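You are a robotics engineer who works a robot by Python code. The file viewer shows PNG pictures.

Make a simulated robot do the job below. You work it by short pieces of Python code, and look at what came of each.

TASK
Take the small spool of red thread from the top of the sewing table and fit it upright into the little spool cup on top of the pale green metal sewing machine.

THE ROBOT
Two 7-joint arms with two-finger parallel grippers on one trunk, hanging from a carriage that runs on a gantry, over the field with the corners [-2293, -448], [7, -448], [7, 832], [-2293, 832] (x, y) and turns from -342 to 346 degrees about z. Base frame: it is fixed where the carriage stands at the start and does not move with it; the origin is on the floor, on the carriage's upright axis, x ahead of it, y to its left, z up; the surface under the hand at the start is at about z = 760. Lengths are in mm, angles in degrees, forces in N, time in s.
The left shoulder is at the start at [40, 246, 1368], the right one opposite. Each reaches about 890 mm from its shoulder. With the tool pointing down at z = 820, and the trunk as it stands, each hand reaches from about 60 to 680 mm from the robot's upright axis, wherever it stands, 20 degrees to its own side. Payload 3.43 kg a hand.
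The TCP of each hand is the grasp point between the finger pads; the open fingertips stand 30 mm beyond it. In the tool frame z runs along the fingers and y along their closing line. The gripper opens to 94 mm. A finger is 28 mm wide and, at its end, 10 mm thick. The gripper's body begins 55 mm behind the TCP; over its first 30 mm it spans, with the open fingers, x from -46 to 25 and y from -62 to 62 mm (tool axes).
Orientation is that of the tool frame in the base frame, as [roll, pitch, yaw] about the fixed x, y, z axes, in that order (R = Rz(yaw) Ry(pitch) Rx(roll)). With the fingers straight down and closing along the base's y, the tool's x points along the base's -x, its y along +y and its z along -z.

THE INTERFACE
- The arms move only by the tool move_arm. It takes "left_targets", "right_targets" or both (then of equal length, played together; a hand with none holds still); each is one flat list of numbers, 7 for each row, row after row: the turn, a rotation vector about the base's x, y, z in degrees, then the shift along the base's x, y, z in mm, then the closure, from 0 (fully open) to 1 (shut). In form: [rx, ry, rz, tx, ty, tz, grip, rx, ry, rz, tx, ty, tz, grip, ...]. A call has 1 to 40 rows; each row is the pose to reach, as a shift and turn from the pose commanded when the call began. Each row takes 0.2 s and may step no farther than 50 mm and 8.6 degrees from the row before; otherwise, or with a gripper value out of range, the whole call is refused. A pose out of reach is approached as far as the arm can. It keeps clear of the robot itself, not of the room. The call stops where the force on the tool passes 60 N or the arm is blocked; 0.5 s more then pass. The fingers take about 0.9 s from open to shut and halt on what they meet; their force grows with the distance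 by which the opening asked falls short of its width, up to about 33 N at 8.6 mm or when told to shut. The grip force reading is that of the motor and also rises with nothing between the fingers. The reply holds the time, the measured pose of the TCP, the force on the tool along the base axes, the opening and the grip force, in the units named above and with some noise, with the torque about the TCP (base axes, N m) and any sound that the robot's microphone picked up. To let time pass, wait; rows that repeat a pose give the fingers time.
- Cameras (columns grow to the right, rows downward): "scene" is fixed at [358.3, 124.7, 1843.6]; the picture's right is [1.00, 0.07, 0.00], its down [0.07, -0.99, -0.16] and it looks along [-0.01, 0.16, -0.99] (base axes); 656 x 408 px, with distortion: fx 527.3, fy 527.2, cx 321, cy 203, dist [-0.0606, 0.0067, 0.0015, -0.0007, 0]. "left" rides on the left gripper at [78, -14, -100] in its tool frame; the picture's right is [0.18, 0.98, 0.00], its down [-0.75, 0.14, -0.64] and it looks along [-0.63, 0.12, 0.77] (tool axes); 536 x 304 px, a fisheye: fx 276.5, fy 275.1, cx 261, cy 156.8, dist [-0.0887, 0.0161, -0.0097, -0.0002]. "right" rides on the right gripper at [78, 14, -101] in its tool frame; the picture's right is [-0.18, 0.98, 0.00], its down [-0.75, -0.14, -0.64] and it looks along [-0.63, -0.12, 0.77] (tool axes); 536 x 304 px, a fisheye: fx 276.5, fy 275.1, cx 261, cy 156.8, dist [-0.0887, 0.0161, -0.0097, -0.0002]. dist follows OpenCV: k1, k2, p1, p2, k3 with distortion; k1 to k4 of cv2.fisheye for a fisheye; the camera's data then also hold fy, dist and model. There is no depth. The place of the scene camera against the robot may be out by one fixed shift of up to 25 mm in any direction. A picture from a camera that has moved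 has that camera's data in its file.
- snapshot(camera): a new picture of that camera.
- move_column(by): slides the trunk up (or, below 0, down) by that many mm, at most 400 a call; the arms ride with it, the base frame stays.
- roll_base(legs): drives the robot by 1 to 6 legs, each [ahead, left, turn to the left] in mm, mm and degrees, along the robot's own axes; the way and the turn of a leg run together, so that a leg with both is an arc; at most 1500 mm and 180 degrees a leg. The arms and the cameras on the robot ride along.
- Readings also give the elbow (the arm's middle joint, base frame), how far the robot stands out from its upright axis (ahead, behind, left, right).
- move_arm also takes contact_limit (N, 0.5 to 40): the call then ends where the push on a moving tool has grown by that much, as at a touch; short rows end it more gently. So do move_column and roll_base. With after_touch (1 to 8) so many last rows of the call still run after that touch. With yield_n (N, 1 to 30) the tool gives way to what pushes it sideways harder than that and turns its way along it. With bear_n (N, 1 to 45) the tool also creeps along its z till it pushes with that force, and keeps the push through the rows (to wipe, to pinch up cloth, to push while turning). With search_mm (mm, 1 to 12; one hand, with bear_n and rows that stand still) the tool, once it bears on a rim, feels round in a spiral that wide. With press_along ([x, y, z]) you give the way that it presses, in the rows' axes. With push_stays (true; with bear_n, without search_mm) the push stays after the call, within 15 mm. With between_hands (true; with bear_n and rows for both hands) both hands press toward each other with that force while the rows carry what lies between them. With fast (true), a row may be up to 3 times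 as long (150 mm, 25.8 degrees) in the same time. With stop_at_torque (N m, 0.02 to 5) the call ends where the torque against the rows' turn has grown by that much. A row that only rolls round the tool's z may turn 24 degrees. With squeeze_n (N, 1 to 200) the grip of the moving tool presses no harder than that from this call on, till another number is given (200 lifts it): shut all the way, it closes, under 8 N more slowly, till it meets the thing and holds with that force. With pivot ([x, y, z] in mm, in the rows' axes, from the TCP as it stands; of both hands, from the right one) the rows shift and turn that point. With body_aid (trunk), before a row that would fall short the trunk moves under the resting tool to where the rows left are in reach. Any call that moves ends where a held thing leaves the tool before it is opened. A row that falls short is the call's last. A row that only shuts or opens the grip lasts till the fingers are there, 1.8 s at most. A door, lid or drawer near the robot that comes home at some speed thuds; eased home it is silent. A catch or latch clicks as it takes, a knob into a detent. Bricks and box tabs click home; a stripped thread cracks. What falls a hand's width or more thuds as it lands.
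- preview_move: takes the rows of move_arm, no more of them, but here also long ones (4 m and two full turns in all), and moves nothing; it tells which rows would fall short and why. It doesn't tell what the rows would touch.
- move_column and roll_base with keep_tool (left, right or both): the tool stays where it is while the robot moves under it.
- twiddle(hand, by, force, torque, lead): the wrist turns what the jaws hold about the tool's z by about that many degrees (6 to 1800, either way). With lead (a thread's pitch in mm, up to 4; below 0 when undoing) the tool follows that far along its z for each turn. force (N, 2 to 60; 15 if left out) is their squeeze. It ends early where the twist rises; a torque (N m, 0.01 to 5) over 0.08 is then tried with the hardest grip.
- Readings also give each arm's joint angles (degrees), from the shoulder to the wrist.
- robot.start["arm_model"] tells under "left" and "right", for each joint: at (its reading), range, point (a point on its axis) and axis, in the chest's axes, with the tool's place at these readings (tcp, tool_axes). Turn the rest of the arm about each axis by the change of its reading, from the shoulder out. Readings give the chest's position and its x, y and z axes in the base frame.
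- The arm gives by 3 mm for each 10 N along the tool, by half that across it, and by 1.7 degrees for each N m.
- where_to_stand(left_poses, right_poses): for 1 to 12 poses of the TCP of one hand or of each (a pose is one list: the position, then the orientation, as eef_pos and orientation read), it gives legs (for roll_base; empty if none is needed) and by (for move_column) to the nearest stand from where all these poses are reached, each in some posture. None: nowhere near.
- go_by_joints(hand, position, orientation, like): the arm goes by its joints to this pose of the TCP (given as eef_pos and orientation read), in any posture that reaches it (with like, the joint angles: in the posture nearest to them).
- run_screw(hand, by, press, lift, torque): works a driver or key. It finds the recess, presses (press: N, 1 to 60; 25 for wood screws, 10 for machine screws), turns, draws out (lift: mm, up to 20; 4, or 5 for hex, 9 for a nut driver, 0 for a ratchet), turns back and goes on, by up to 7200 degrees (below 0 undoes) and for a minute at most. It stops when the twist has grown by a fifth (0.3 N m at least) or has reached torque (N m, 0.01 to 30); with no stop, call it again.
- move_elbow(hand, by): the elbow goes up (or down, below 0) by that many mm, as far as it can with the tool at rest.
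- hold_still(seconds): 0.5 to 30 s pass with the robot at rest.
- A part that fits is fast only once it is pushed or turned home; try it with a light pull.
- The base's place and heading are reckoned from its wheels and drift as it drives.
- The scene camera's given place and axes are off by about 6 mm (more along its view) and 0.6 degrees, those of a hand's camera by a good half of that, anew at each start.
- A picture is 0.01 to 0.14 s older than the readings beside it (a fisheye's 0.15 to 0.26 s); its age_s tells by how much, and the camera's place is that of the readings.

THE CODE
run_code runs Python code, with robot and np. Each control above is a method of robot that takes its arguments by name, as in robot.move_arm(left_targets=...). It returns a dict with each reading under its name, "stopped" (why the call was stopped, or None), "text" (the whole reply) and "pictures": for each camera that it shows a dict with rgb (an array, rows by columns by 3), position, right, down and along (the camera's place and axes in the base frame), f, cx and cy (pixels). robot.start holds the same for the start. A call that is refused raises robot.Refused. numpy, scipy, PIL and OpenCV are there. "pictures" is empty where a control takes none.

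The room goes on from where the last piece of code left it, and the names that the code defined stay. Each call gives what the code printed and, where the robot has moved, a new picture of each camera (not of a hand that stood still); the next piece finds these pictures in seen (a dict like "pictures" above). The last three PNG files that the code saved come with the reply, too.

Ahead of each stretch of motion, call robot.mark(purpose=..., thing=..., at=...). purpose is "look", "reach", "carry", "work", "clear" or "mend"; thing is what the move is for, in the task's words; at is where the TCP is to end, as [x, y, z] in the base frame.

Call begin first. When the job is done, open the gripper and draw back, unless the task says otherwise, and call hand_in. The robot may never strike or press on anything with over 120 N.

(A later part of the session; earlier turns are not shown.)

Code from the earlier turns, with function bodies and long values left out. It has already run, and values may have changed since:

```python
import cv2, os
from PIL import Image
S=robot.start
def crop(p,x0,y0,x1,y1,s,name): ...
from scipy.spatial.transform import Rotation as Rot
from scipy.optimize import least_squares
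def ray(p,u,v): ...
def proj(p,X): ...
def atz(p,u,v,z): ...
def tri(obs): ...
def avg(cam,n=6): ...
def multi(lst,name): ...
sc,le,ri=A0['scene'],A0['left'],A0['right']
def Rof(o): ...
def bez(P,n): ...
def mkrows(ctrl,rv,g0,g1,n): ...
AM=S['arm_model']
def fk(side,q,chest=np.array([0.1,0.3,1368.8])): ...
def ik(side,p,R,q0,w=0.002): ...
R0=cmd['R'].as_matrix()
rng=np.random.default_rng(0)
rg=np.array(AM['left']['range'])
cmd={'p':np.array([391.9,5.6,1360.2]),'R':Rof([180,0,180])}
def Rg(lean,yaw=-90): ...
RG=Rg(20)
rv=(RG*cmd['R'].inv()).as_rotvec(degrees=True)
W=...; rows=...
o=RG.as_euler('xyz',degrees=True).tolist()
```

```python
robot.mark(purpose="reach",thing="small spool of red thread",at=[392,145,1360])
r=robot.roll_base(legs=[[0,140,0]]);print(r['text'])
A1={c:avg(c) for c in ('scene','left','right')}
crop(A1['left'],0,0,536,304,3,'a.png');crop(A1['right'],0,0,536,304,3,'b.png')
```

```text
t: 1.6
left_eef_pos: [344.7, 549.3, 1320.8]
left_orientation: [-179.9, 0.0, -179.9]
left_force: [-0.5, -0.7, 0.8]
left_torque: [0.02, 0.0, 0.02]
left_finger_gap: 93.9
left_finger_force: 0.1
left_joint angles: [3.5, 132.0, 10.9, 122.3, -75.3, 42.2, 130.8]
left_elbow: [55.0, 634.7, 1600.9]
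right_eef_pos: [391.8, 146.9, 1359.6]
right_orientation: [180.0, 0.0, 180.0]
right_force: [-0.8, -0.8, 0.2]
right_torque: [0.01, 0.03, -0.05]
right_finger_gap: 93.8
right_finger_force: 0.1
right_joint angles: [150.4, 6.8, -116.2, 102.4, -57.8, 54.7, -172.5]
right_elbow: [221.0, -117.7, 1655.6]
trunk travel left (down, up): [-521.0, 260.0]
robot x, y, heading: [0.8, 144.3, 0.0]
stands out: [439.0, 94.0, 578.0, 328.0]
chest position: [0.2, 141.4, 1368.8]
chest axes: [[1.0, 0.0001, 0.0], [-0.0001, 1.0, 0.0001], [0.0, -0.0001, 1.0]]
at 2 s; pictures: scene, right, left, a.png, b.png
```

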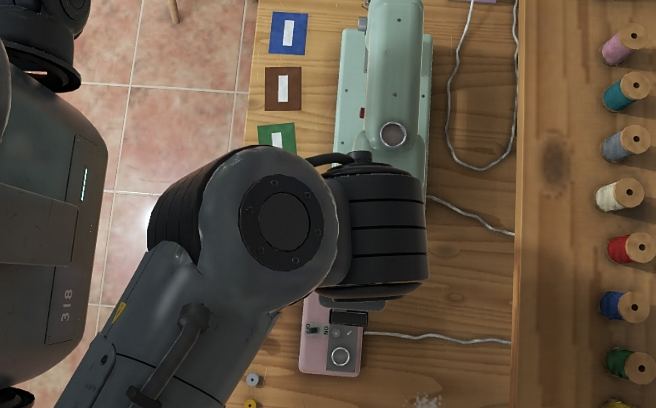

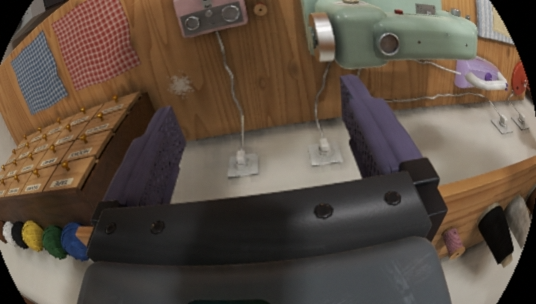

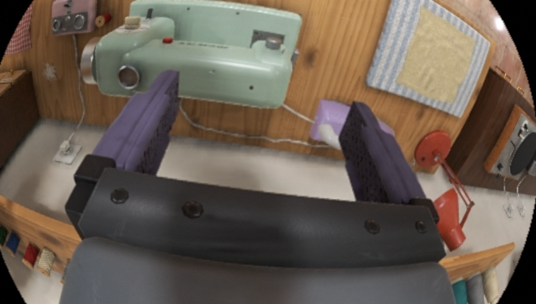

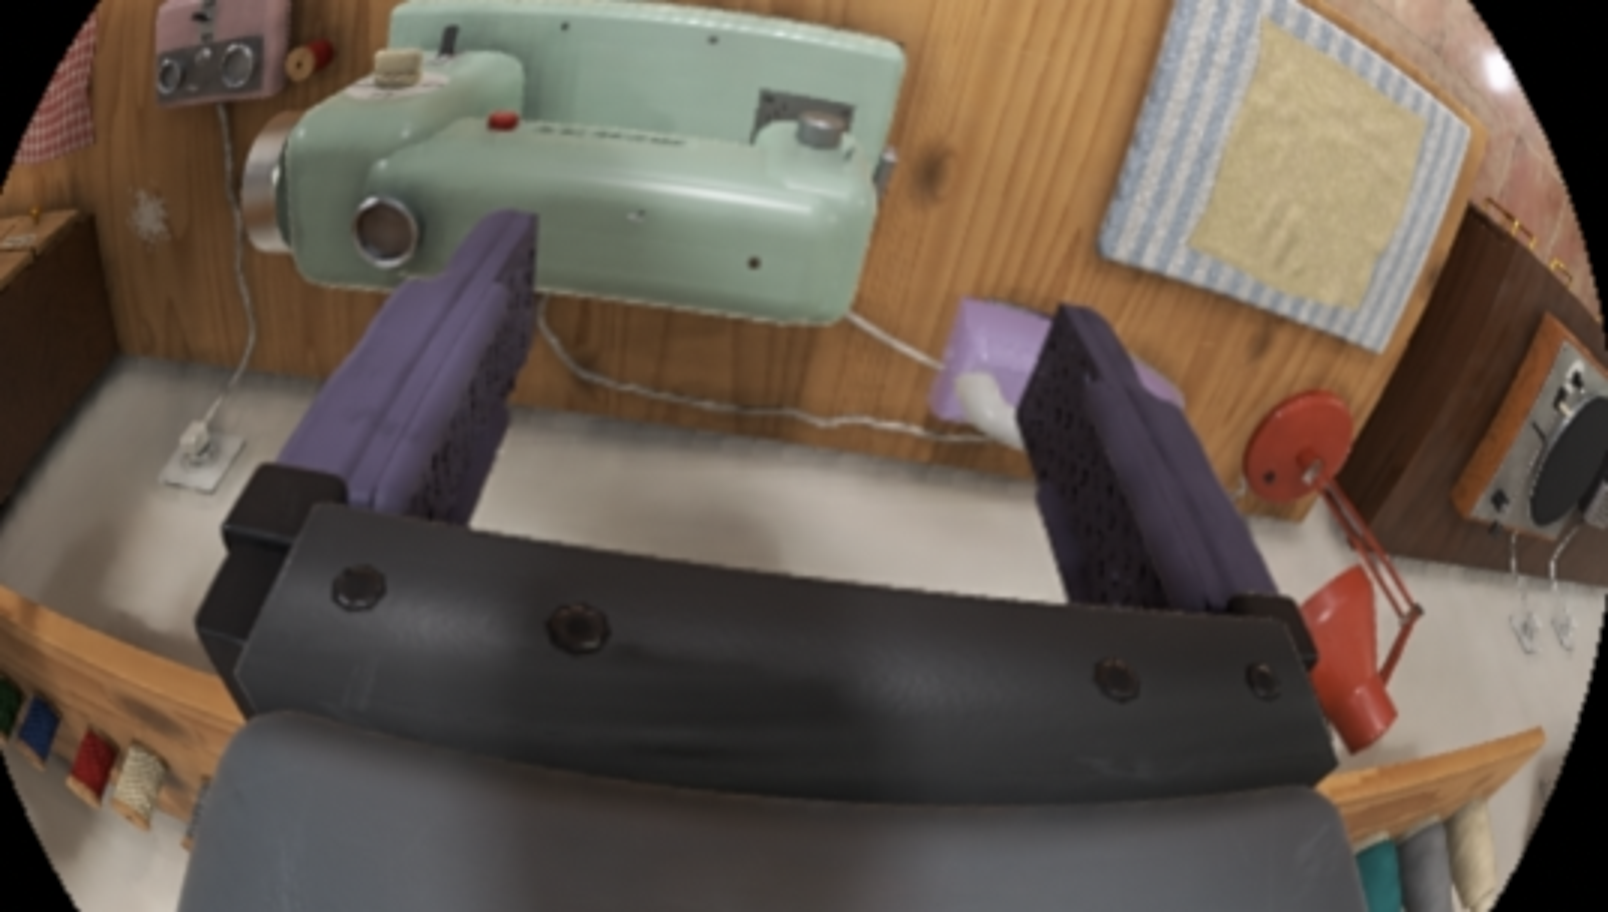

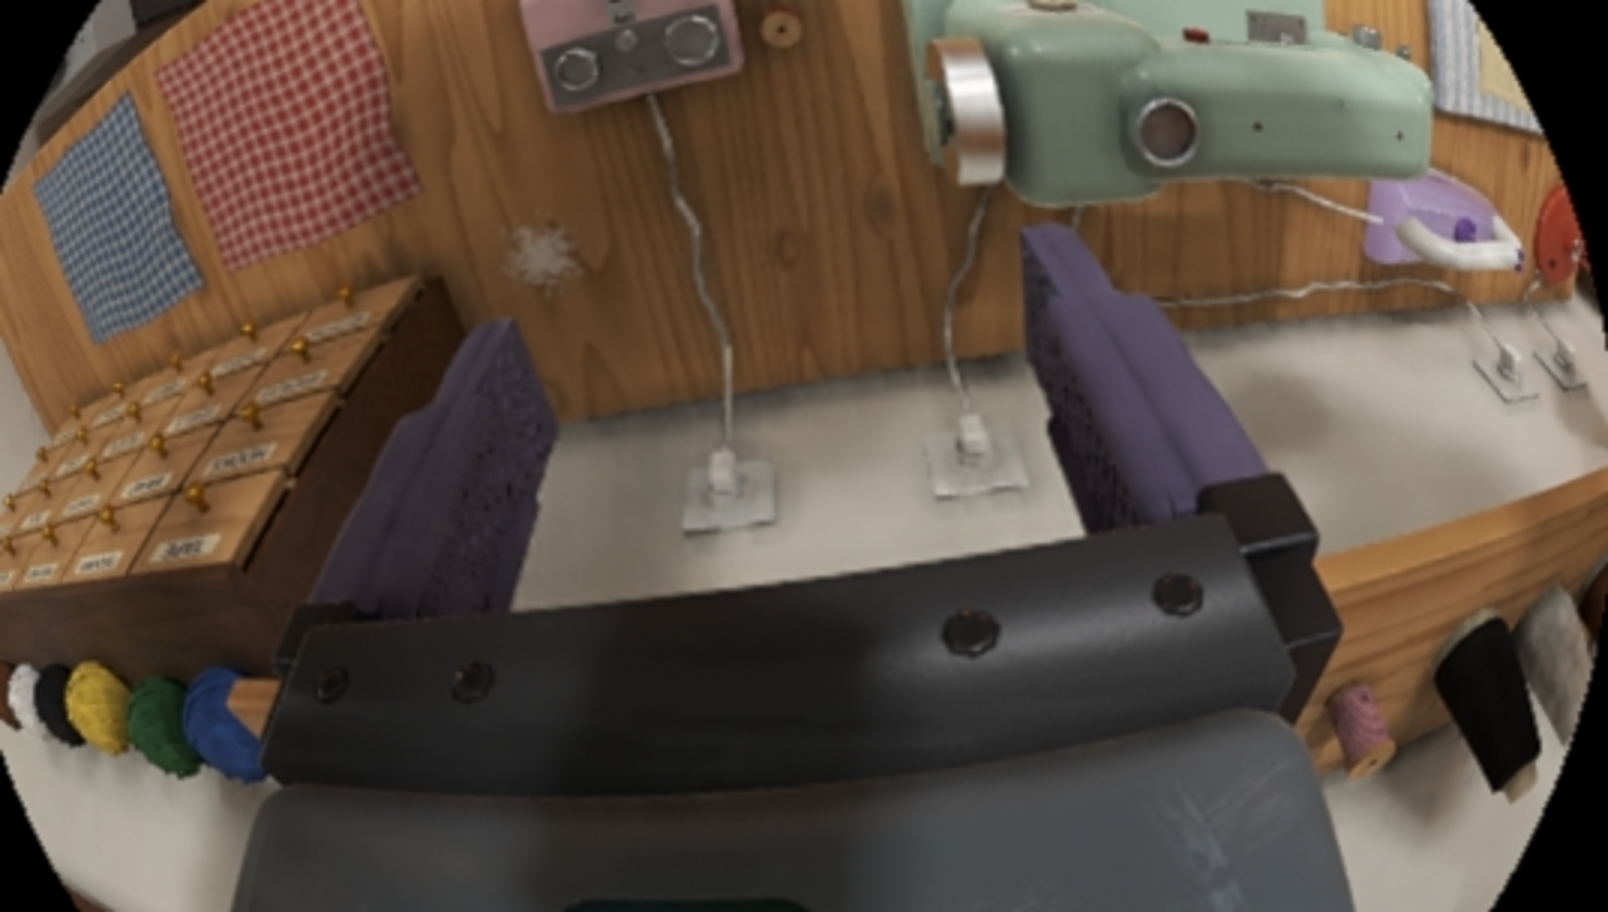

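```python
l1,r1=A1['left'],A1['right']
print('spool',tri([(le,145.1,19.1),(ri,318,2.25),(l1,99.8,20.8),(r1,259.7,9.5)]))
print('cup',tri([(le,211.3,84.6),(ri,449,44.75),(l1,128,76.7),(r1,388.3,43.3)]))
print('cup R',tri([(ri,449,44.75),(r1,388.3,43.3)]),'L',tri([(le,211.3,84.6),(l1,128,76.7)]))
print('hub',tri([(ri,380.5,33),(r1,312,38)]))
for z in (920,950,980): print(atz(r1,311,38,z),atz(r1,310,14,z),atz(r1,320,61,z))
cmd={'p':np.array([391.8,146.9,1360.0]),'R':Rof([180,0,180])}
rows=mkrows([[402,122,1100],[407,128,885]],rv,0,0.3,18)
print(np.round(rows[:,3:6]+cmd['p'])[::3], np.abs(np.linalg.norm(np.diff(rows[:,:3],axis=0),axis=1)).max())
print(robot.preview_move(right_targets=rows.ravel().tolist())['text'])
for row in rows[::2]:
    R=(Rot.from_rotvec(row[:3],degrees=True)*cmd['R']);print(np.round(cmd['p']+row[3:6]+R.apply([110,14,-120])))
```

```text
spool (array([407.30552633, 139.55814265, 798.17956511]), [np.float64(2.813267575804961), np.float64(2.2534192019087738), np.float64(2.414669083423168), np.float64(2.8278591393811934)])
cup (array([ 450.22572857,  352.20412312, 1044.38696885]), [np.float64(1.4789059941628824), np.float64(0.8550546405364987), np.float64(0.8968407640018249), np.float64(1.4132557462568518)])
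cup R (array([ 450.34484497,  350.59404231, 1047.39815877]), [np.float64(0.308102897061856), np.float64(0.30810289706183)]) L (array([ 447.87014002,  353.02111059, 1046.81969654]), [np.float64(0.34294438096787394), np.float64(0.3429443809676636)])
hub (array([455.55908244, 230.14099979, 965.18360002]), [np.float64(0.9563072601651554), np.float64(0.9563072601651874)])
[469.35423275 234.41820841 920.        ] [416.36026685 239.57943489 920.        ] [523.82135882 247.26466774 920.        ]
[460.7101652  230.36254694 950.        ] [410.65161101 235.23788569 950.        ] [512.16027912 242.49742248 950.        ]
[452.06609766 226.30688547 980.        ] [404.94295516 230.89633649 980.        ] [500.49919942 237.73017722 980.        ]
[[ 392.  146. 1356.]
 [ 394.  142. 1300.]
 [ 398.  134. 1201.]
 [ 402.  129. 1083.]
 [ 405.  127.  975.]
 [ 407.  128.  901.]] 7.612538319447472
every row is in reach
[ 282.  162. 1476.]
[ 288.  168. 1447.]
[ 299.  177. 1397.]
[ 318.  187. 1333.]
[ 341.  195. 1261.]
[ 367.  198. 1188.]
[ 391.  197. 1122.]
[ 410.  194. 1069.]
[ 420.  191. 1040.]
at 2 s; pictures: scene
```

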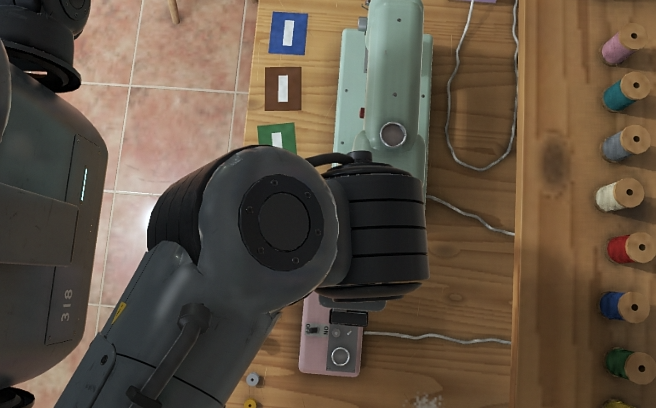

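```python
def go(rows,**kw):
    r=robot.move_arm(right_targets=np.asarray(rows).ravel().tolist(),**kw)
    if r['stopped'] is None:
        cmd['p']=cmd['p']+rows[-1][3:6];cmd['R']=Rot.from_rotvec(rows[-1][:3],degrees=True)*cmd['R']
    else:
        cmd['p']=np.array(r['right_eef_pos'],float)
    print('stopped',r['stopped']);print('\n'.join(l for l in r['text'].split('\n') if not l.startswith('left')))
    return r
rows=mkrows([[402,118,1100],[407,124,875]],rv,0,0.3,18)
robot.mark(purpose="reach",thing="small spool of red thread",at=[407,124,875])
r=go(rows);r2=r
A2={c:avg(c) for c in ('scene','left','right')}
crop(A2['right'],0,0,536,304,3,'a.png');multi([(A2['scene'],270,190,430,340,5),(A2['left'],40,0,180,120,5)],'b.png')
```

```text
stopped None
t: 5.7
right_eef_pos: [407.9, 123.8, 875.5]
right_orientation: [180.0, -19.9, 89.9]
right_force: [-0.7, -0.7, 0.2]
right_torque: [0.0, 0.02, 0.03]
right_finger_gap: 65.0
right_finger_force: 0.1
right_joint angles: [82.3, 17.7, -127.0, 95.5, -31.8, -5.7, -106.2]
right_elbow: [364.4, -183.7, 1305.8]
right joints allow a turn about the tool's z of: [310.0, -80.0]
trunk travel left (down, up): [-521.0, 260.0]
robot x, y, heading: [0.8, 144.8, 0.0]
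stands out: [469.0, 94.0, 578.0, 403.0]
chest position: [0.2, 141.7, 1369.3]
chest axes: [[1.0, 0.0001, 0.0], [-0.0001, 1.0, -0.0001], [0.0, 0.0001, 1.0]]
at 6 s; pictures: scene, right, a.png, b.png
```

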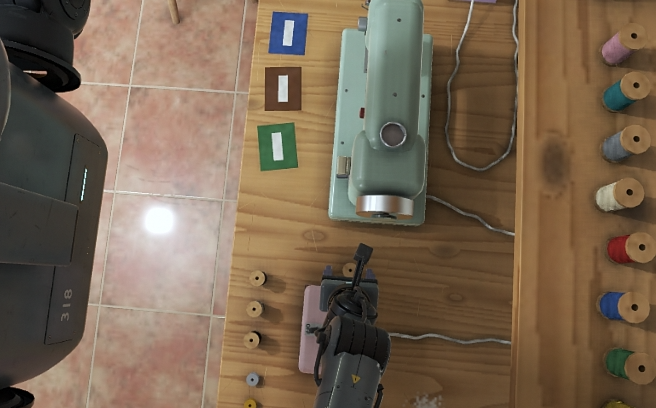

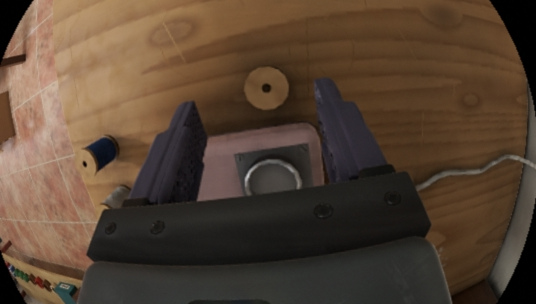

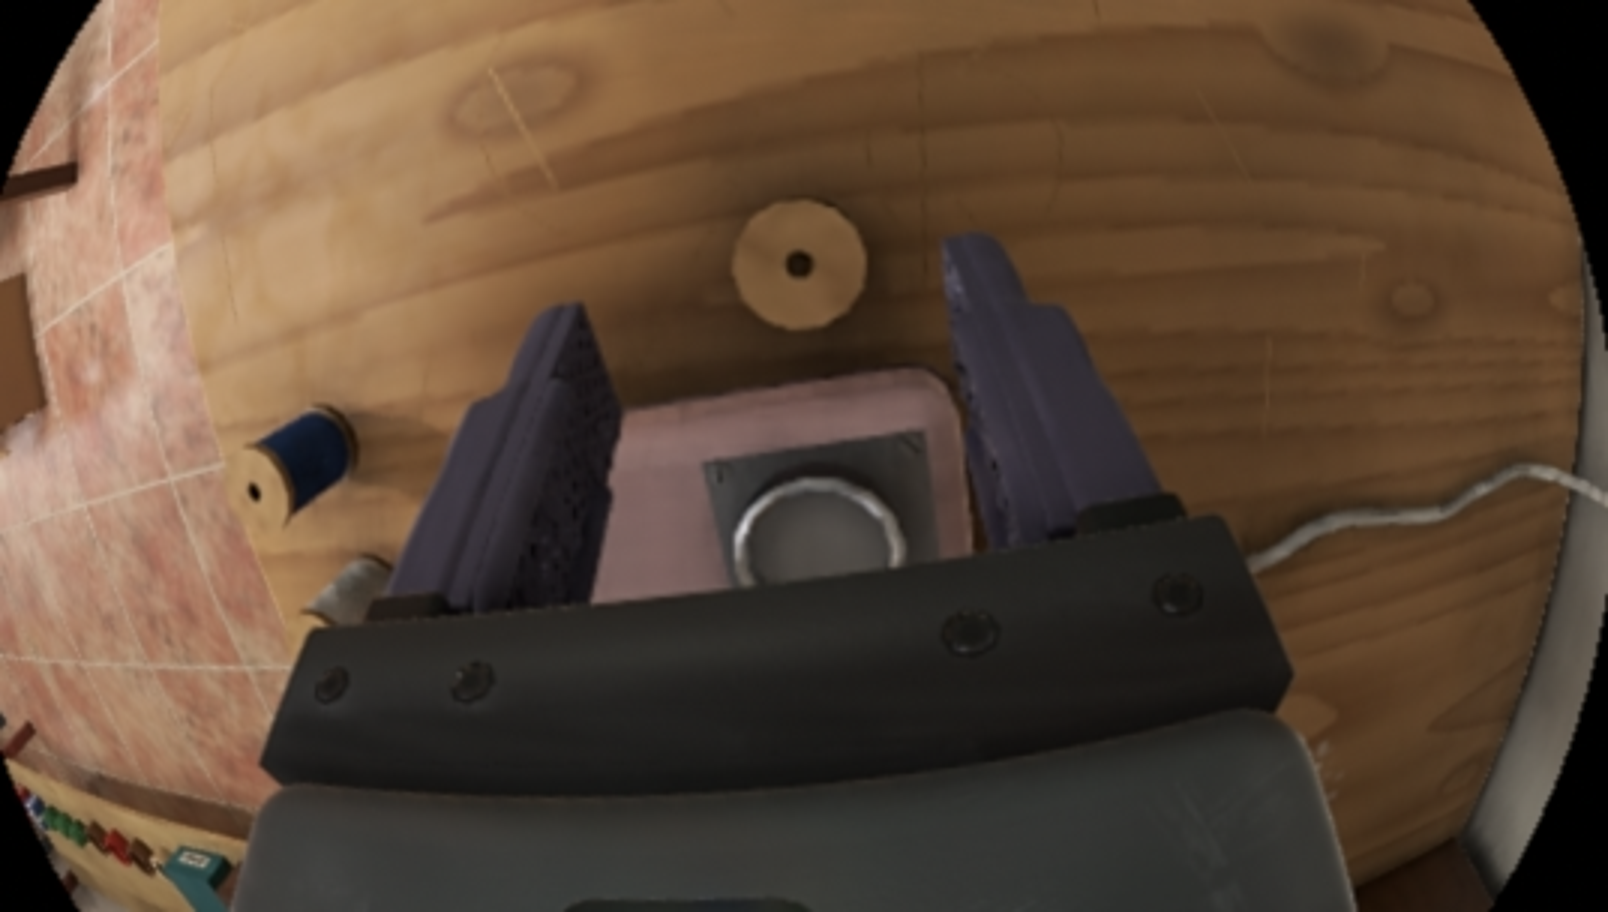

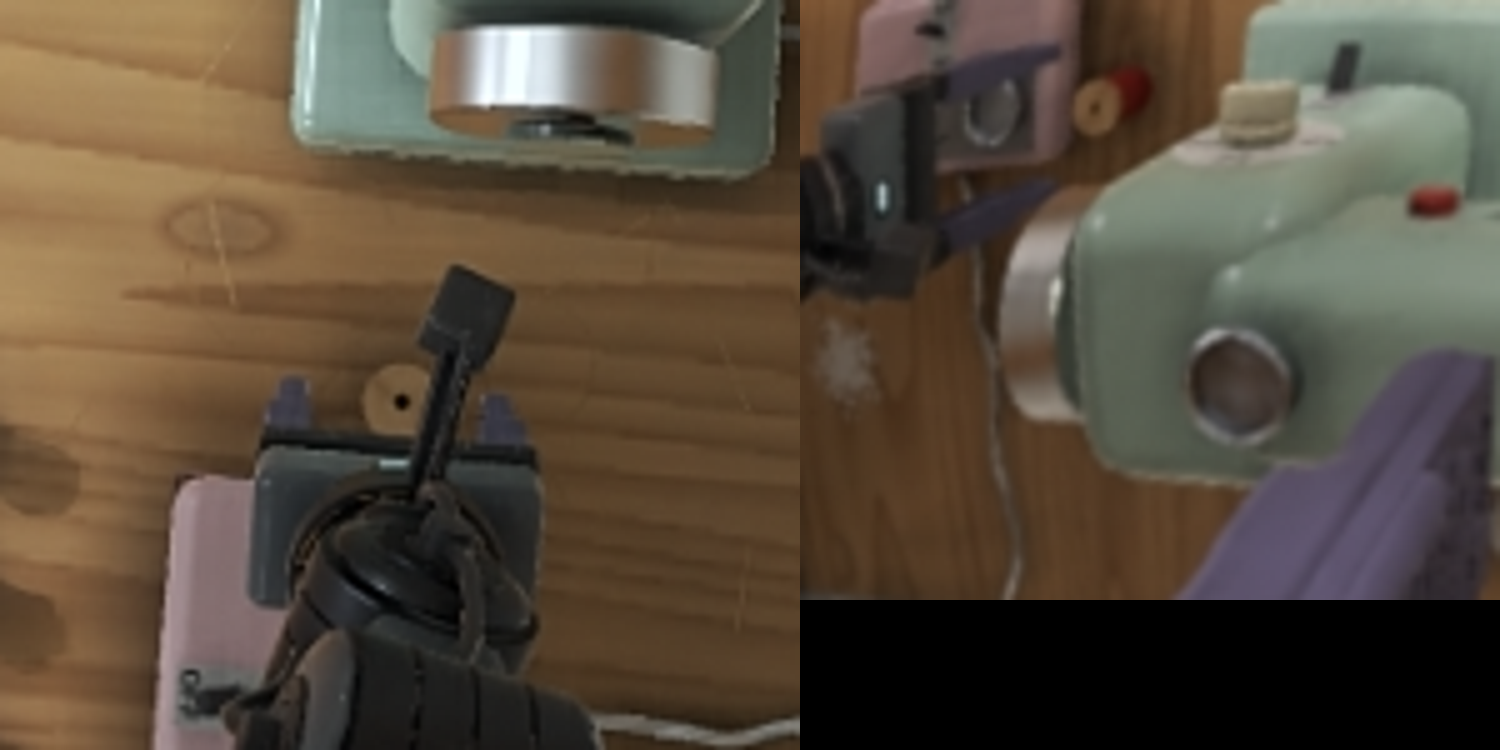

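```python
p2=A2['right'];print(p2['position'])
c=(799/3-.5,264/3-.5)
print(tri([(le,145.1,19.1),(ri,318,2.25),(l1,99.8,20.8),(r1,259.7,9.5),(p2,*c)]))
for z in (795,800,805,810):
    print(z,atz(p2,*c,z),np.linalg.norm(atz(p2,732/3-.5,c[1],z)-atz(p2,867/3-.5,c[1],z)),
      'blue-red dist',np.linalg.norm(atz(p2,254/3-.5,492/3-.5,z)-atz(p2,*c,z)),np.linalg.norm(atz(sc,256.5,277.8,z)-atz(sc,349.9,269.9,z)))
# blue spool: height
b=atz(p2,254/3-.5,492/3-.5,802);print(b)
T=np.array(r2['right_eef_pos']);R=Rof(r2['right_orientation'])
def overlay(p,curves,box,s,name=None,pts=()):
    x0,y0,x1,y1=box
    im=np.array(Image.fromarray(p['rgb']).crop(box).resize(((x1-x0)*s,(y1-y0)*s),Image.BICUBIC))
    for X,col in curves:
        for uv in proj(p,X):
            cv2.circle(im,(int((uv[0]-x0+.5)*s),int((uv[1]-y0+.5)*s)),1,col,-1)
    if name: Image.fromarray(im).save(name)
    return im
def circ(c,r,n=40): 
    a=np.linspace(0,2*np.pi,n,endpoint=False);return np.array(c)+np.c_[r*np.cos(a),r*np.sin(a),0*a]
def fing(T,R,gap):
    L=[]
    for sy in (-1,1):
        L+=[[x,sy*gap/2,30] for x in np.linspace(-14,14,15)]+[[sx*14,sy*gap/2,z] for sx in (-1,1) for z in range(-20,30,5)]
    return T+R.apply(L)
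overlay(p2,[(fing(T,R,65),(0,255,0)),(circ(b,16),(255,0,0)),(circ([b[0],b[1],760],16),(255,255,0))],(60,50,380,220),5,'a.png')
overlay(A2['left'],[(fing(T,R,65),(0,255,0)),(circ(atz(p2,*c,802),16),(255,0,0)),(circ(atz(p2,*c,802)-[0,0,42],16),(255,255,0))],(50,0,130,60),12,'b.png')
overlay(A2['scene'],[(fing(T,R,65),(0,255,0)),(circ(atz(p2,*c,802),16),(255,0,0))],(310,240,390,300),12,'c.png');
```

```text
[421.3 163.1 998.2]
(array([407.66164072, 140.66028484, 798.21776551]), [np.float64(3.6392974401145115), np.float64(1.8979468227796397), np.float64(2.8489799478759283), np.float64(2.5973468745891677), np.float64(4.271188709121132)])
795 [409.07028108 144.34941439 795.        ] 33.22691679124084 blue-red dist 196.4241999725673 184.92344428126557
800 [409.37120921 144.81079691 800.        ] 32.409325334763444 blue-red dist 191.59092733544702 184.04168076666866
805 [409.67213733 145.27217943 805.        ] 31.591733878286103 blue-red dist 186.7576546983268 183.15991725207172
810 [409.97306545 145.73356195 810.        ] 30.77414242180871 blue-red dist 181.9243820612065 182.27815373747484
[222.44683307 113.62219824 802.        ]
at 6 s; pictures: a.png, b.png, c.png
```

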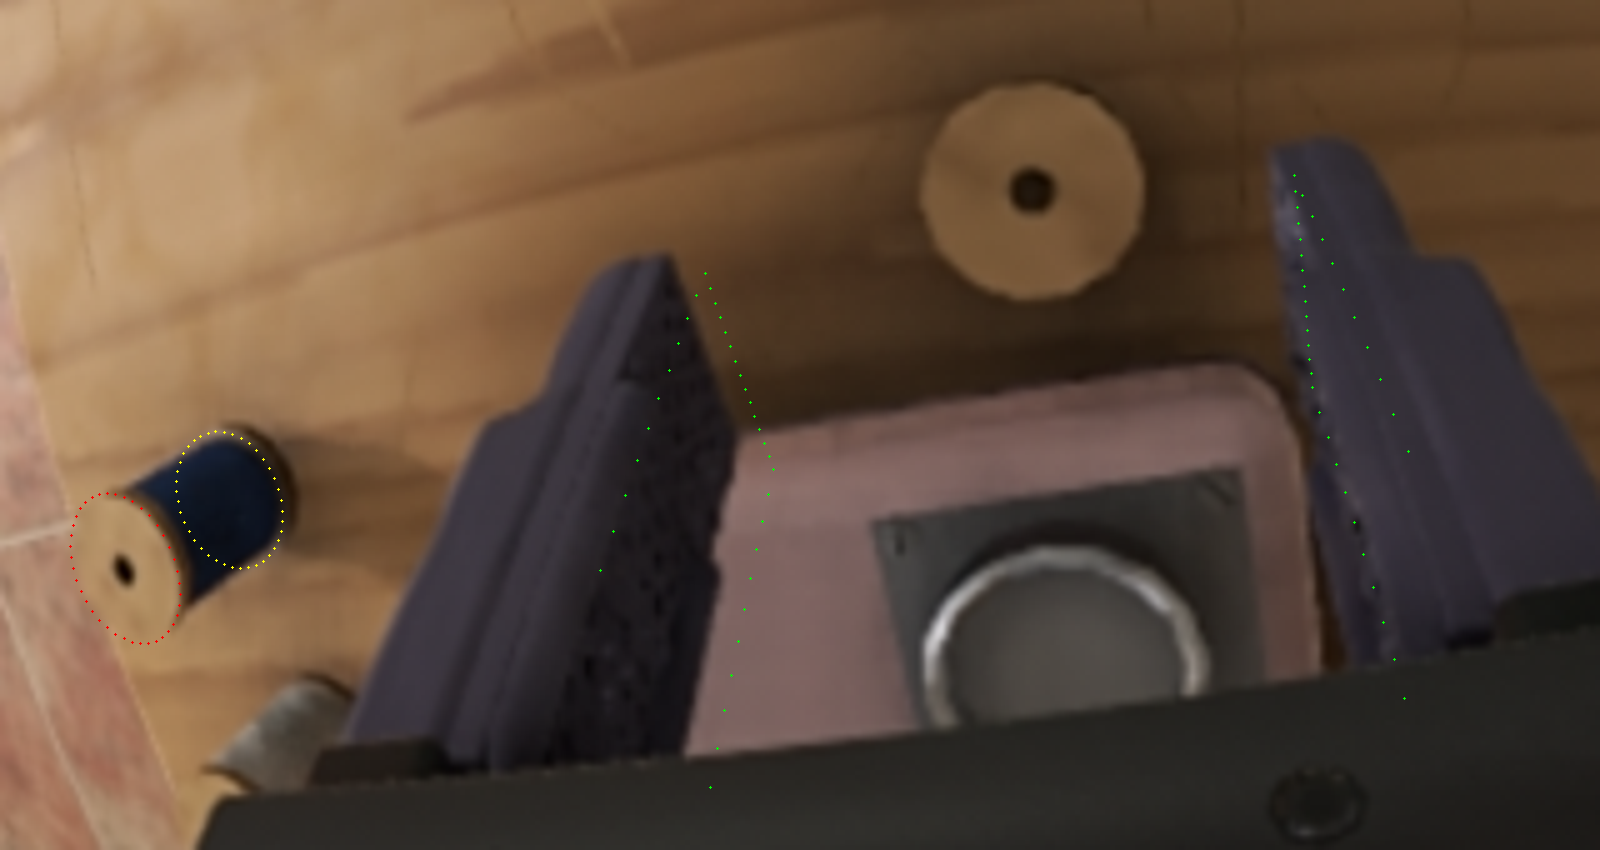

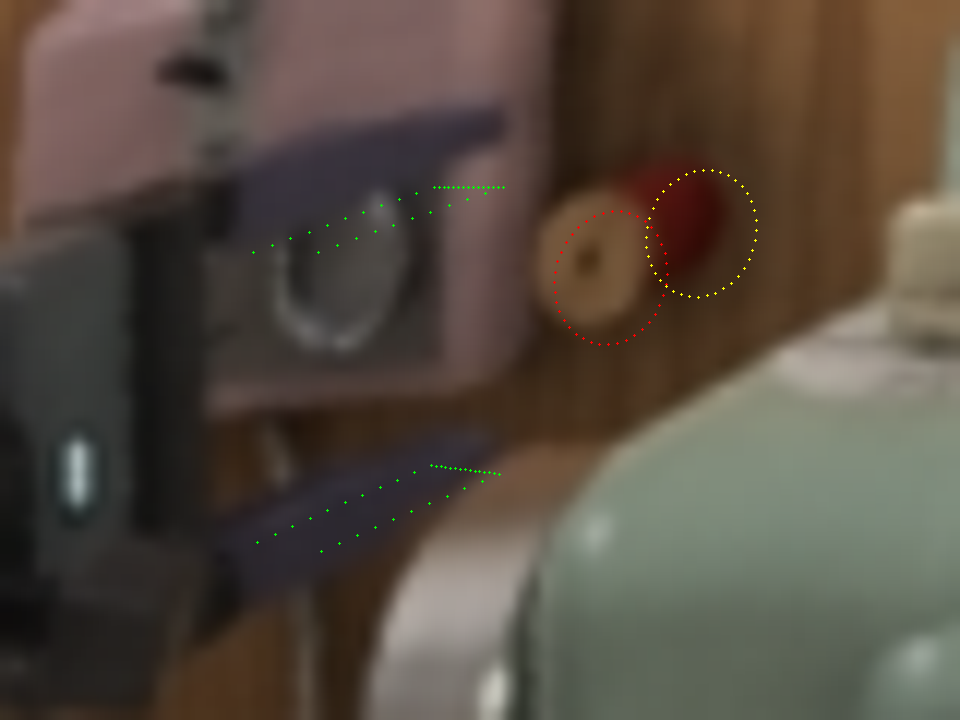

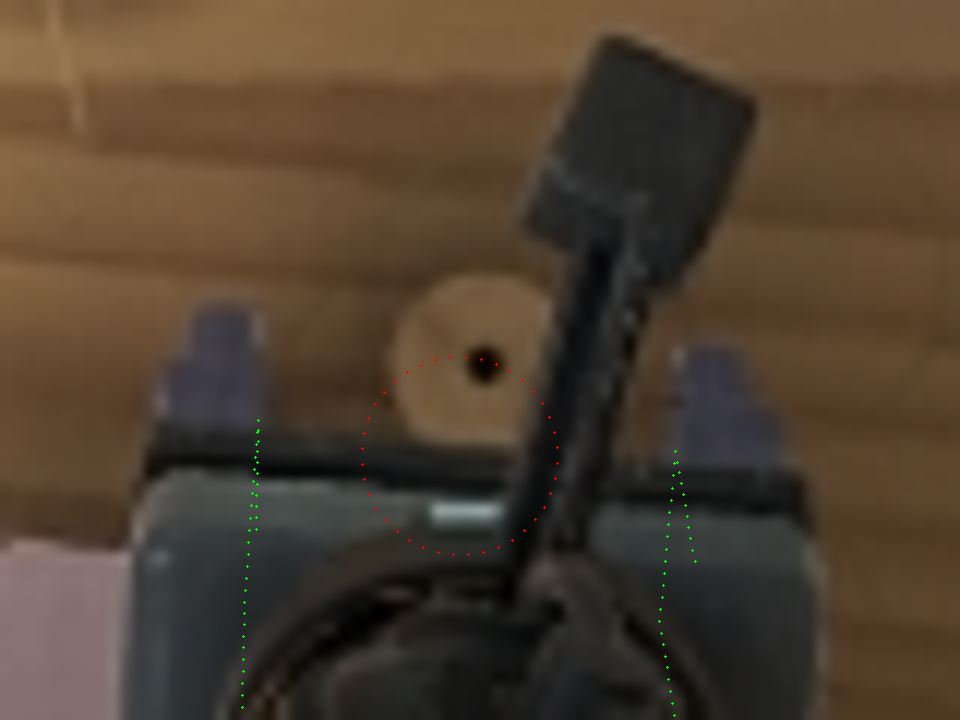

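```python
def adj(p,x):
    # x: rotvec(deg), shift(mm) in the camera's own axes
    M=np.stack([p['right'],p['down'],p['along']],1);q=dict(p)
    q['position']=p['position']+M@x[3:];M2=M@Rot.from_rotvec(x[:3],degrees=True).as_matrix()
    q['right'],q['down'],q['along']=M2.T;return q
def tp(rd,side,l): return np.array(rd[side+'_eef_pos'])+Rof(rd[side+'_orientation']).apply(l)
known=[('right',p2,tp(r2,'right',[14,-32.5,30]),(193.1,100.5)),('right',p2,tp(r2,'right',[-14,-32.5,30]),(207.1,137.1)),('right',p2,tp(r2,'right',[14,32.5,30]),(313.3,78.9)),
('right',ri,tp(S,'right',[14,-46.9,30]),(170.8,105.5)),('right',ri,tp(S,'right',[-14,-46.9,30]),(185.5,141.2)),('right',ri,tp(S,'right',[14,46.9,30]),(339.8,75.8)),
('left',le,tp(S,'left',[14,-46.9,30]),(178.8,70.5)),('left',le,tp(S,'left',[14,46.9,30]),(352.8,100.8)),('left',le,tp(S,'left',[-14,46.9,30]),(338.5,136.8)),
('scene',sc,tp(r2,'right',[14,-32.5,30]),(310+266/12-.5,240+305/12-.5)),('scene',sc,tp(r2,'right',[14,32.5,30]),(310+675/12-.5,240+340/12-.5))]
obs={'spool':[('scene',sc,(349.9,269.9)),('left',le,(145.1,19.1)),('right',ri,(318,2.25)),('left',l1,(99.8,20.8)),('right',r1,(259.7,9.5)),('right',p2,c)],
'cup':[('scene',sc,(392.7,134.1)),('left',le,(211.3,84.6)),('right',ri,(449,44.75)),('left',l1,(128,76.7)),('right',r1,(388.3,43.3))],
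'screw':[('scene',sc,(394.6,94.2)),('left',le,(257,88.2)),('right',ri,(468.8,44.8)),('right',r1,(418.8,41.8))],
'screw2':[('scene',sc,(398.5,19.8)),('left',le,(336.2,103.3)),('left',l1,(251,87.2)),('right',ri,(500.5,49.7)),('right',r1,(466.2,44.5))],
'blue':[('scene',sc,(256.6,277.7)),('right',p2,(84.2,163.5))],
'knot':[('scene',sc,(313.8,235)),('right',p2,(171.5,32))],
'knot2':[('scene',sc,(455,296.5)),('right',p2,(470,99.5)),('right',r1,(261.5,82)),('right',ri,(311,75.5))]}
ci={'scene':0,'left':1,'right':2}
def ba():
    names=list(obs);X0=[tri([(p,*uv) for _,p,uv in obs[n]])[0] for n in names]
    def f(x):
        C=x[:18].reshape(3,6);X=x[18:].reshape(-1,3);res=[C[0]/[.6,.6,.6,15,15,15],C[1]/[.35,.35,.35,3,3,3],C[2]/[.35,.35,.35,3,3,3]]
        for cn,p,P_,uv in known: res.append((proj(adj(p,C[ci[cn]]),P_)[0]-uv)/(1.5 if cn!='scene' else .6))
        for n,Xn in zip(names,X):
            for cn,p,uv in obs[n]: res.append((proj(adj(p,C[ci[cn]]),Xn)[0]-uv)/(1. if 'knot' in n else .5))
        return np.concatenate(res)
    s=least_squares(f,np.r_[np.zeros(18),np.ravel(X0)]);sd=np.sqrt(np.diag(np.linalg.inv(s.jac.T@s.jac)))
    print('rms',np.sqrt(np.mean(s.fun**2)));C=s.x[:18].reshape(3,6);print(np.round(C,2))
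    X=dict(zip(names,s.x[18:].reshape(-1,3)))
    for n,e in zip(names,sd[18:].reshape(-1,3)):print(n,np.round(X[n],1),np.round(e,1))
    return C,X
C,X=ba()
cp=X['cup']
ims=[]
for cn,p,(u,v) in obs['cup']:
    u=int(u);v=int(v)
    ims.append(overlay(adj(p,C[ci[cn]]),[(circ(cp,20.5),(255,0,0)),(circ(cp,17.3),(0,255,0)),(circ(cp-[0,0,15],20.5),(255,255,0))],(u-20,v-20,u+20,v+20),12))
Image.fromarray(np.vstack([np.hstack(ims[:3]),np.hstack(ims[3:]+[ims[0]*0])])).save('a.png')
```

```text
rms 0.6396632686196074
[[-0.48 -0.53  0.    8.    8.46 -8.7 ]
 [-0.12  0.03  0.16 -3.01  5.72  4.64]
 [ 0.05 -0.24  0.26  3.51  2.48  2.52]]
spool [412.1 141.7 803.1] [0.5 0.5 3.6]
cup [ 455.5  352.2 1047.6] [0.9 0.8 1.9]
screw [ 455.6  421.7 1038.1] [1.1 1.1 2.5]
screw2 [ 456.   552.3 1037.4] [1.2 1.2 2.2]
blue [230.6 112.7 806.7] [1.5 0.8 2.1]
knot [334.6 208.5 757.9] [2.4 1.6 6.9]
knot2 [632.7 104.2 755.9] [2.7 1.2 4.2]
at 6 s; pictures: a.png
```

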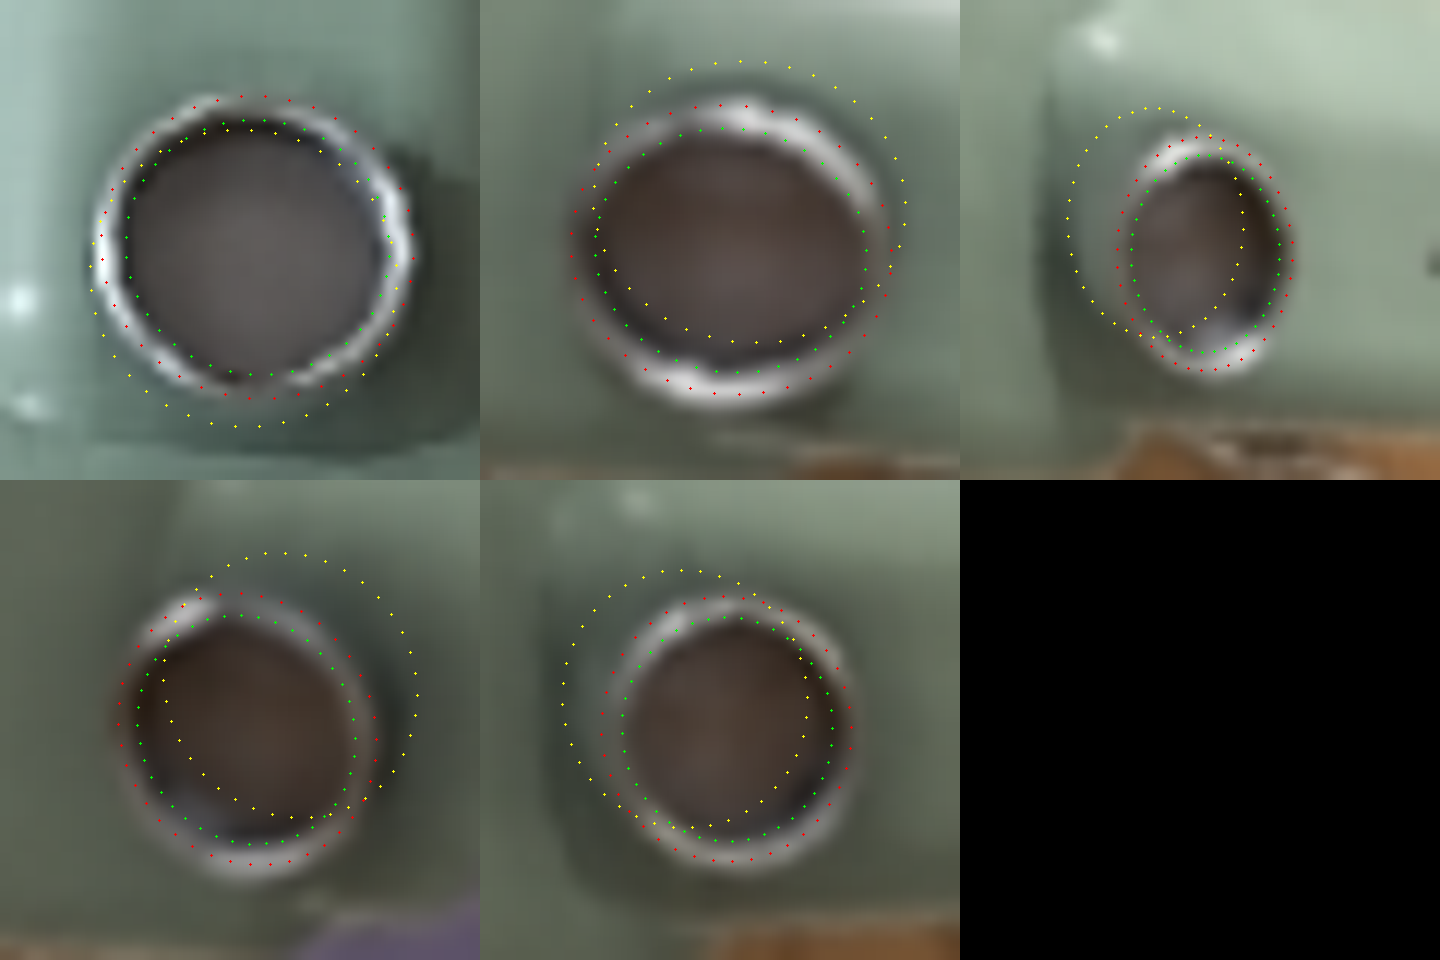

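```python
cmd['p']=np.array([407.8,123.9,875.5])
rows=mkrows([[412.2,135,845],[412.2,136,815.5]],[0,0,0],0.3,0.45,6)
robot.mark(purpose="reach",thing="small spool of red thread",at=[412.2,136,815.5])
r3=go(rows)
A3={c:avg(c) for c in ('scene','left','right')}
T=np.array(r3['right_eef_pos']);R=Rof(r3['right_orientation']);g=r3['right_finger_gap']
sp=np.array([412.2,141.9,805])
overlay(adj(A3['right'],C[2]),[(fing(T,R,g),(0,255,0)),(circ(sp,15.6),(255,0,0))],(150,40,380,200),6,'a.png')
overlay(adj(A3['left'],C[1]),[(fing(T,R,g),(0,255,0)),(circ(sp,15.6),(255,0,0))],(50,0,130,60),12,'b.png');
```

```text
stopped None
t: 7.5
right_eef_pos: [410.8, 136.8, 815.2]
right_orientation: [-180.0, -19.9, 90.1]
right_force: [0.1, 0.1, -0.2]
right_torque: [0.0, 0.0, 0.01]
right_finger_gap: 52.1
right_finger_force: 0.1
right_joint angles: [72.6, 14.1, -124.9, 83.5, -30.8, -5.2, -112.9]
right_elbow: [355.0, -165.2, 1248.7]
right joints allow a turn about the tool's z of: [360.0, -70.0]
trunk travel left (down, up): [-521.0, 260.0]
robot x, y, heading: [0.8, 144.8, 0.0]
stands out: [476.0, 94.0, 579.0, 385.0]
chest position: [0.2, 142.2, 1369.7]
chest axes: [[1.0, 0.0001, 0.0], [-0.0001, 1.0, 0.0], [0.0, 0.0, 1.0]]
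at 8 s; pictures: scene, right, a.png, b.png
```

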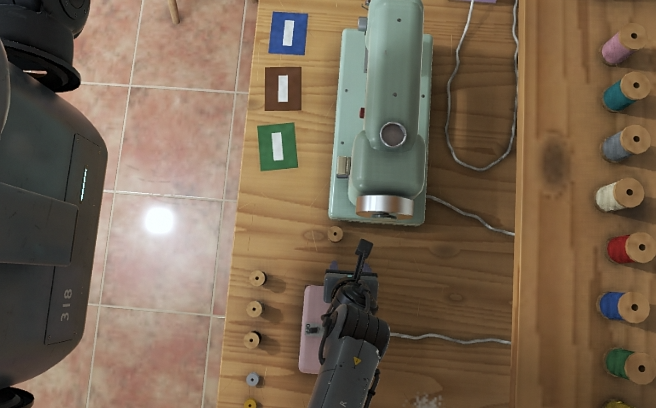

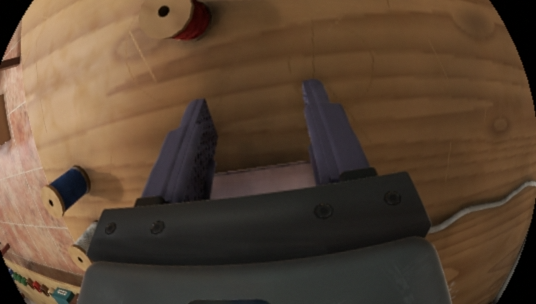

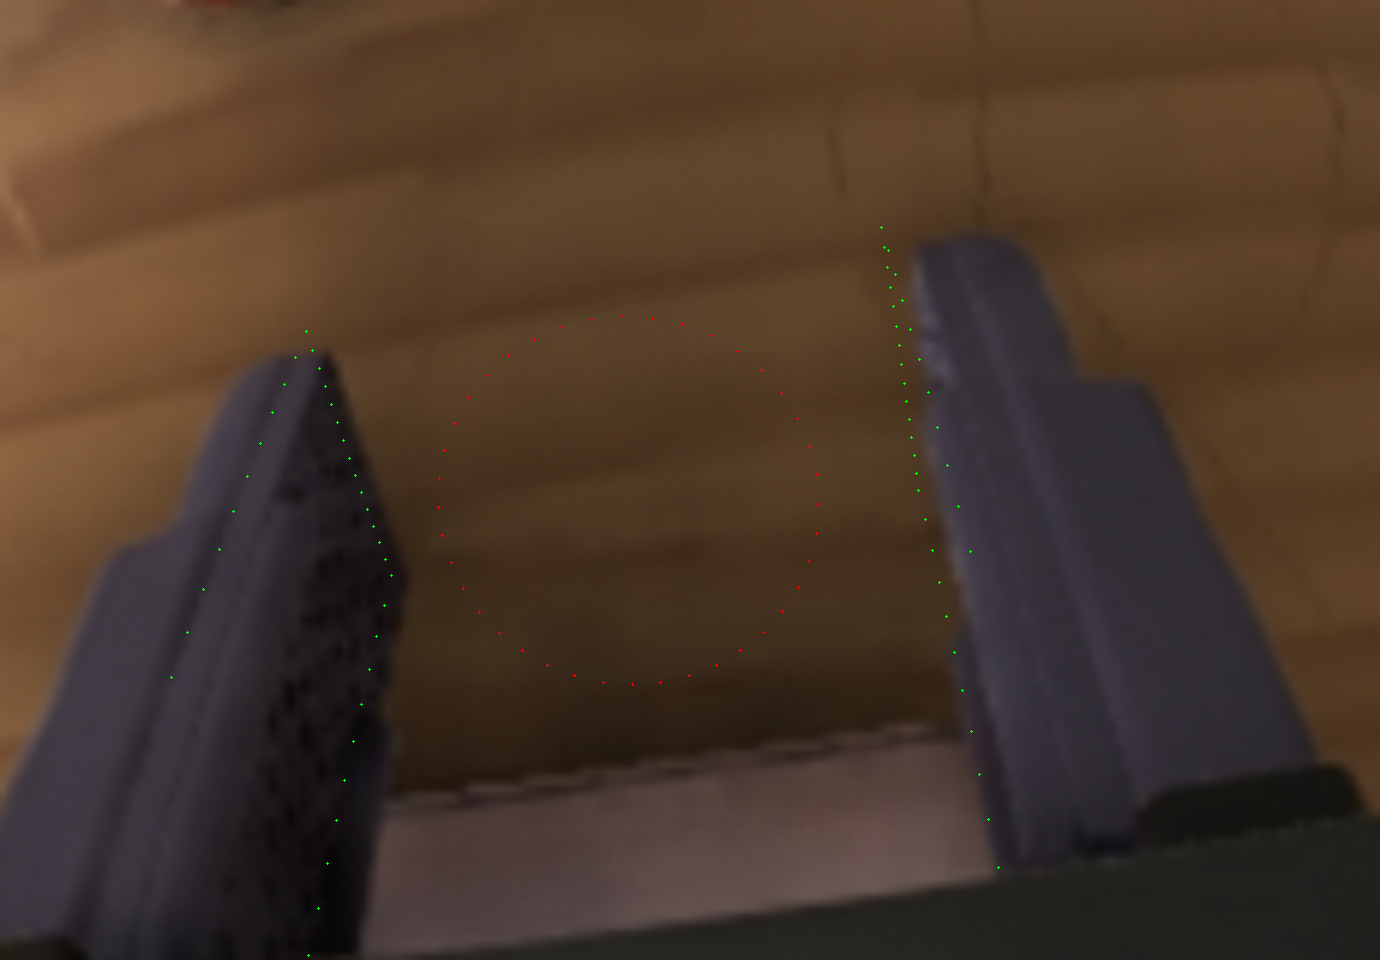

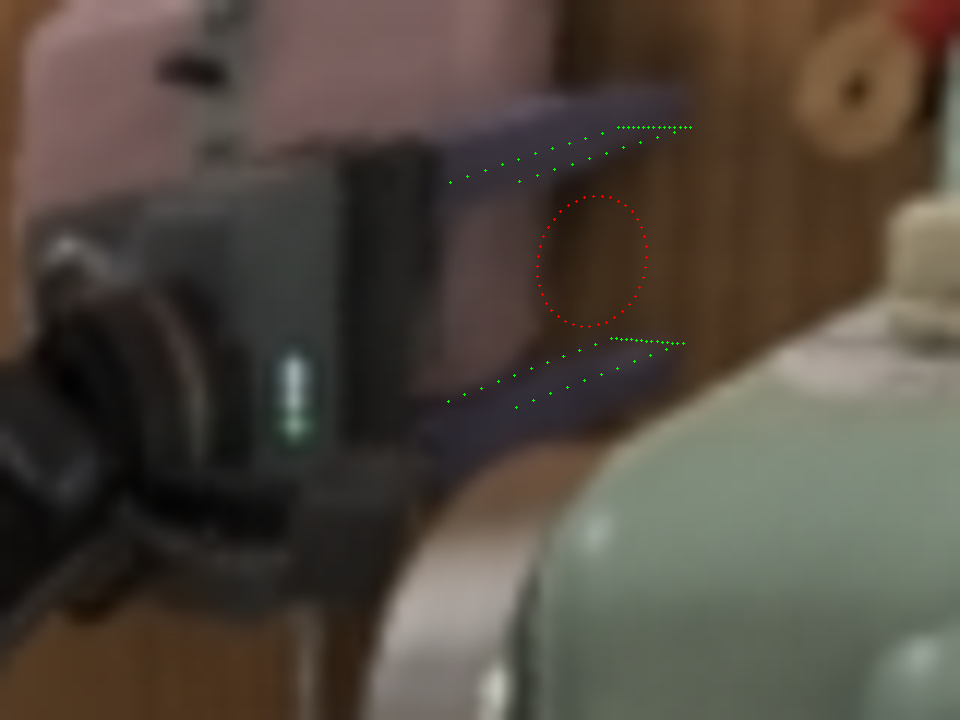

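```python
B={c:avg(c) for c in ('scene','left','right')}
for rd,p in ((S,ri),(r2,p2),(r3,A3['right']),(r3,B['right'])):
    print(np.round(Rof(rd['right_orientation']).inv().apply(p['position']-np.array(rd['right_eef_pos'])),1),p['position'])
print(robot.snapshot(camera='right')['text'])
print(np.abs(B['right']['rgb'].astype(int)-A3['right']['rgb'])[0:45,135:215].mean())
crop(B['scene'],300,170,440,300,8,'a.png')
multi([(B['right'],120,0,230,70,8),(B['left'],100,0,160,60,8)],'b.png')
crop(B['right'],0,0,536,304,3,'c.png')
```

```text
[  78.2   14.6 -101.8] [ 313.9   19.7 1461.8]
[  78.7   13.3 -102. ] [421.3 163.1 998.2]
[  76.9   16.3 -102.1] [427.  174.4 937.4]
[  76.9   16.3 -102.1] [427.  174.4 937.4]
taken
3.3321296296296294
at 8 s; pictures: a.png, b.png, c.png
```

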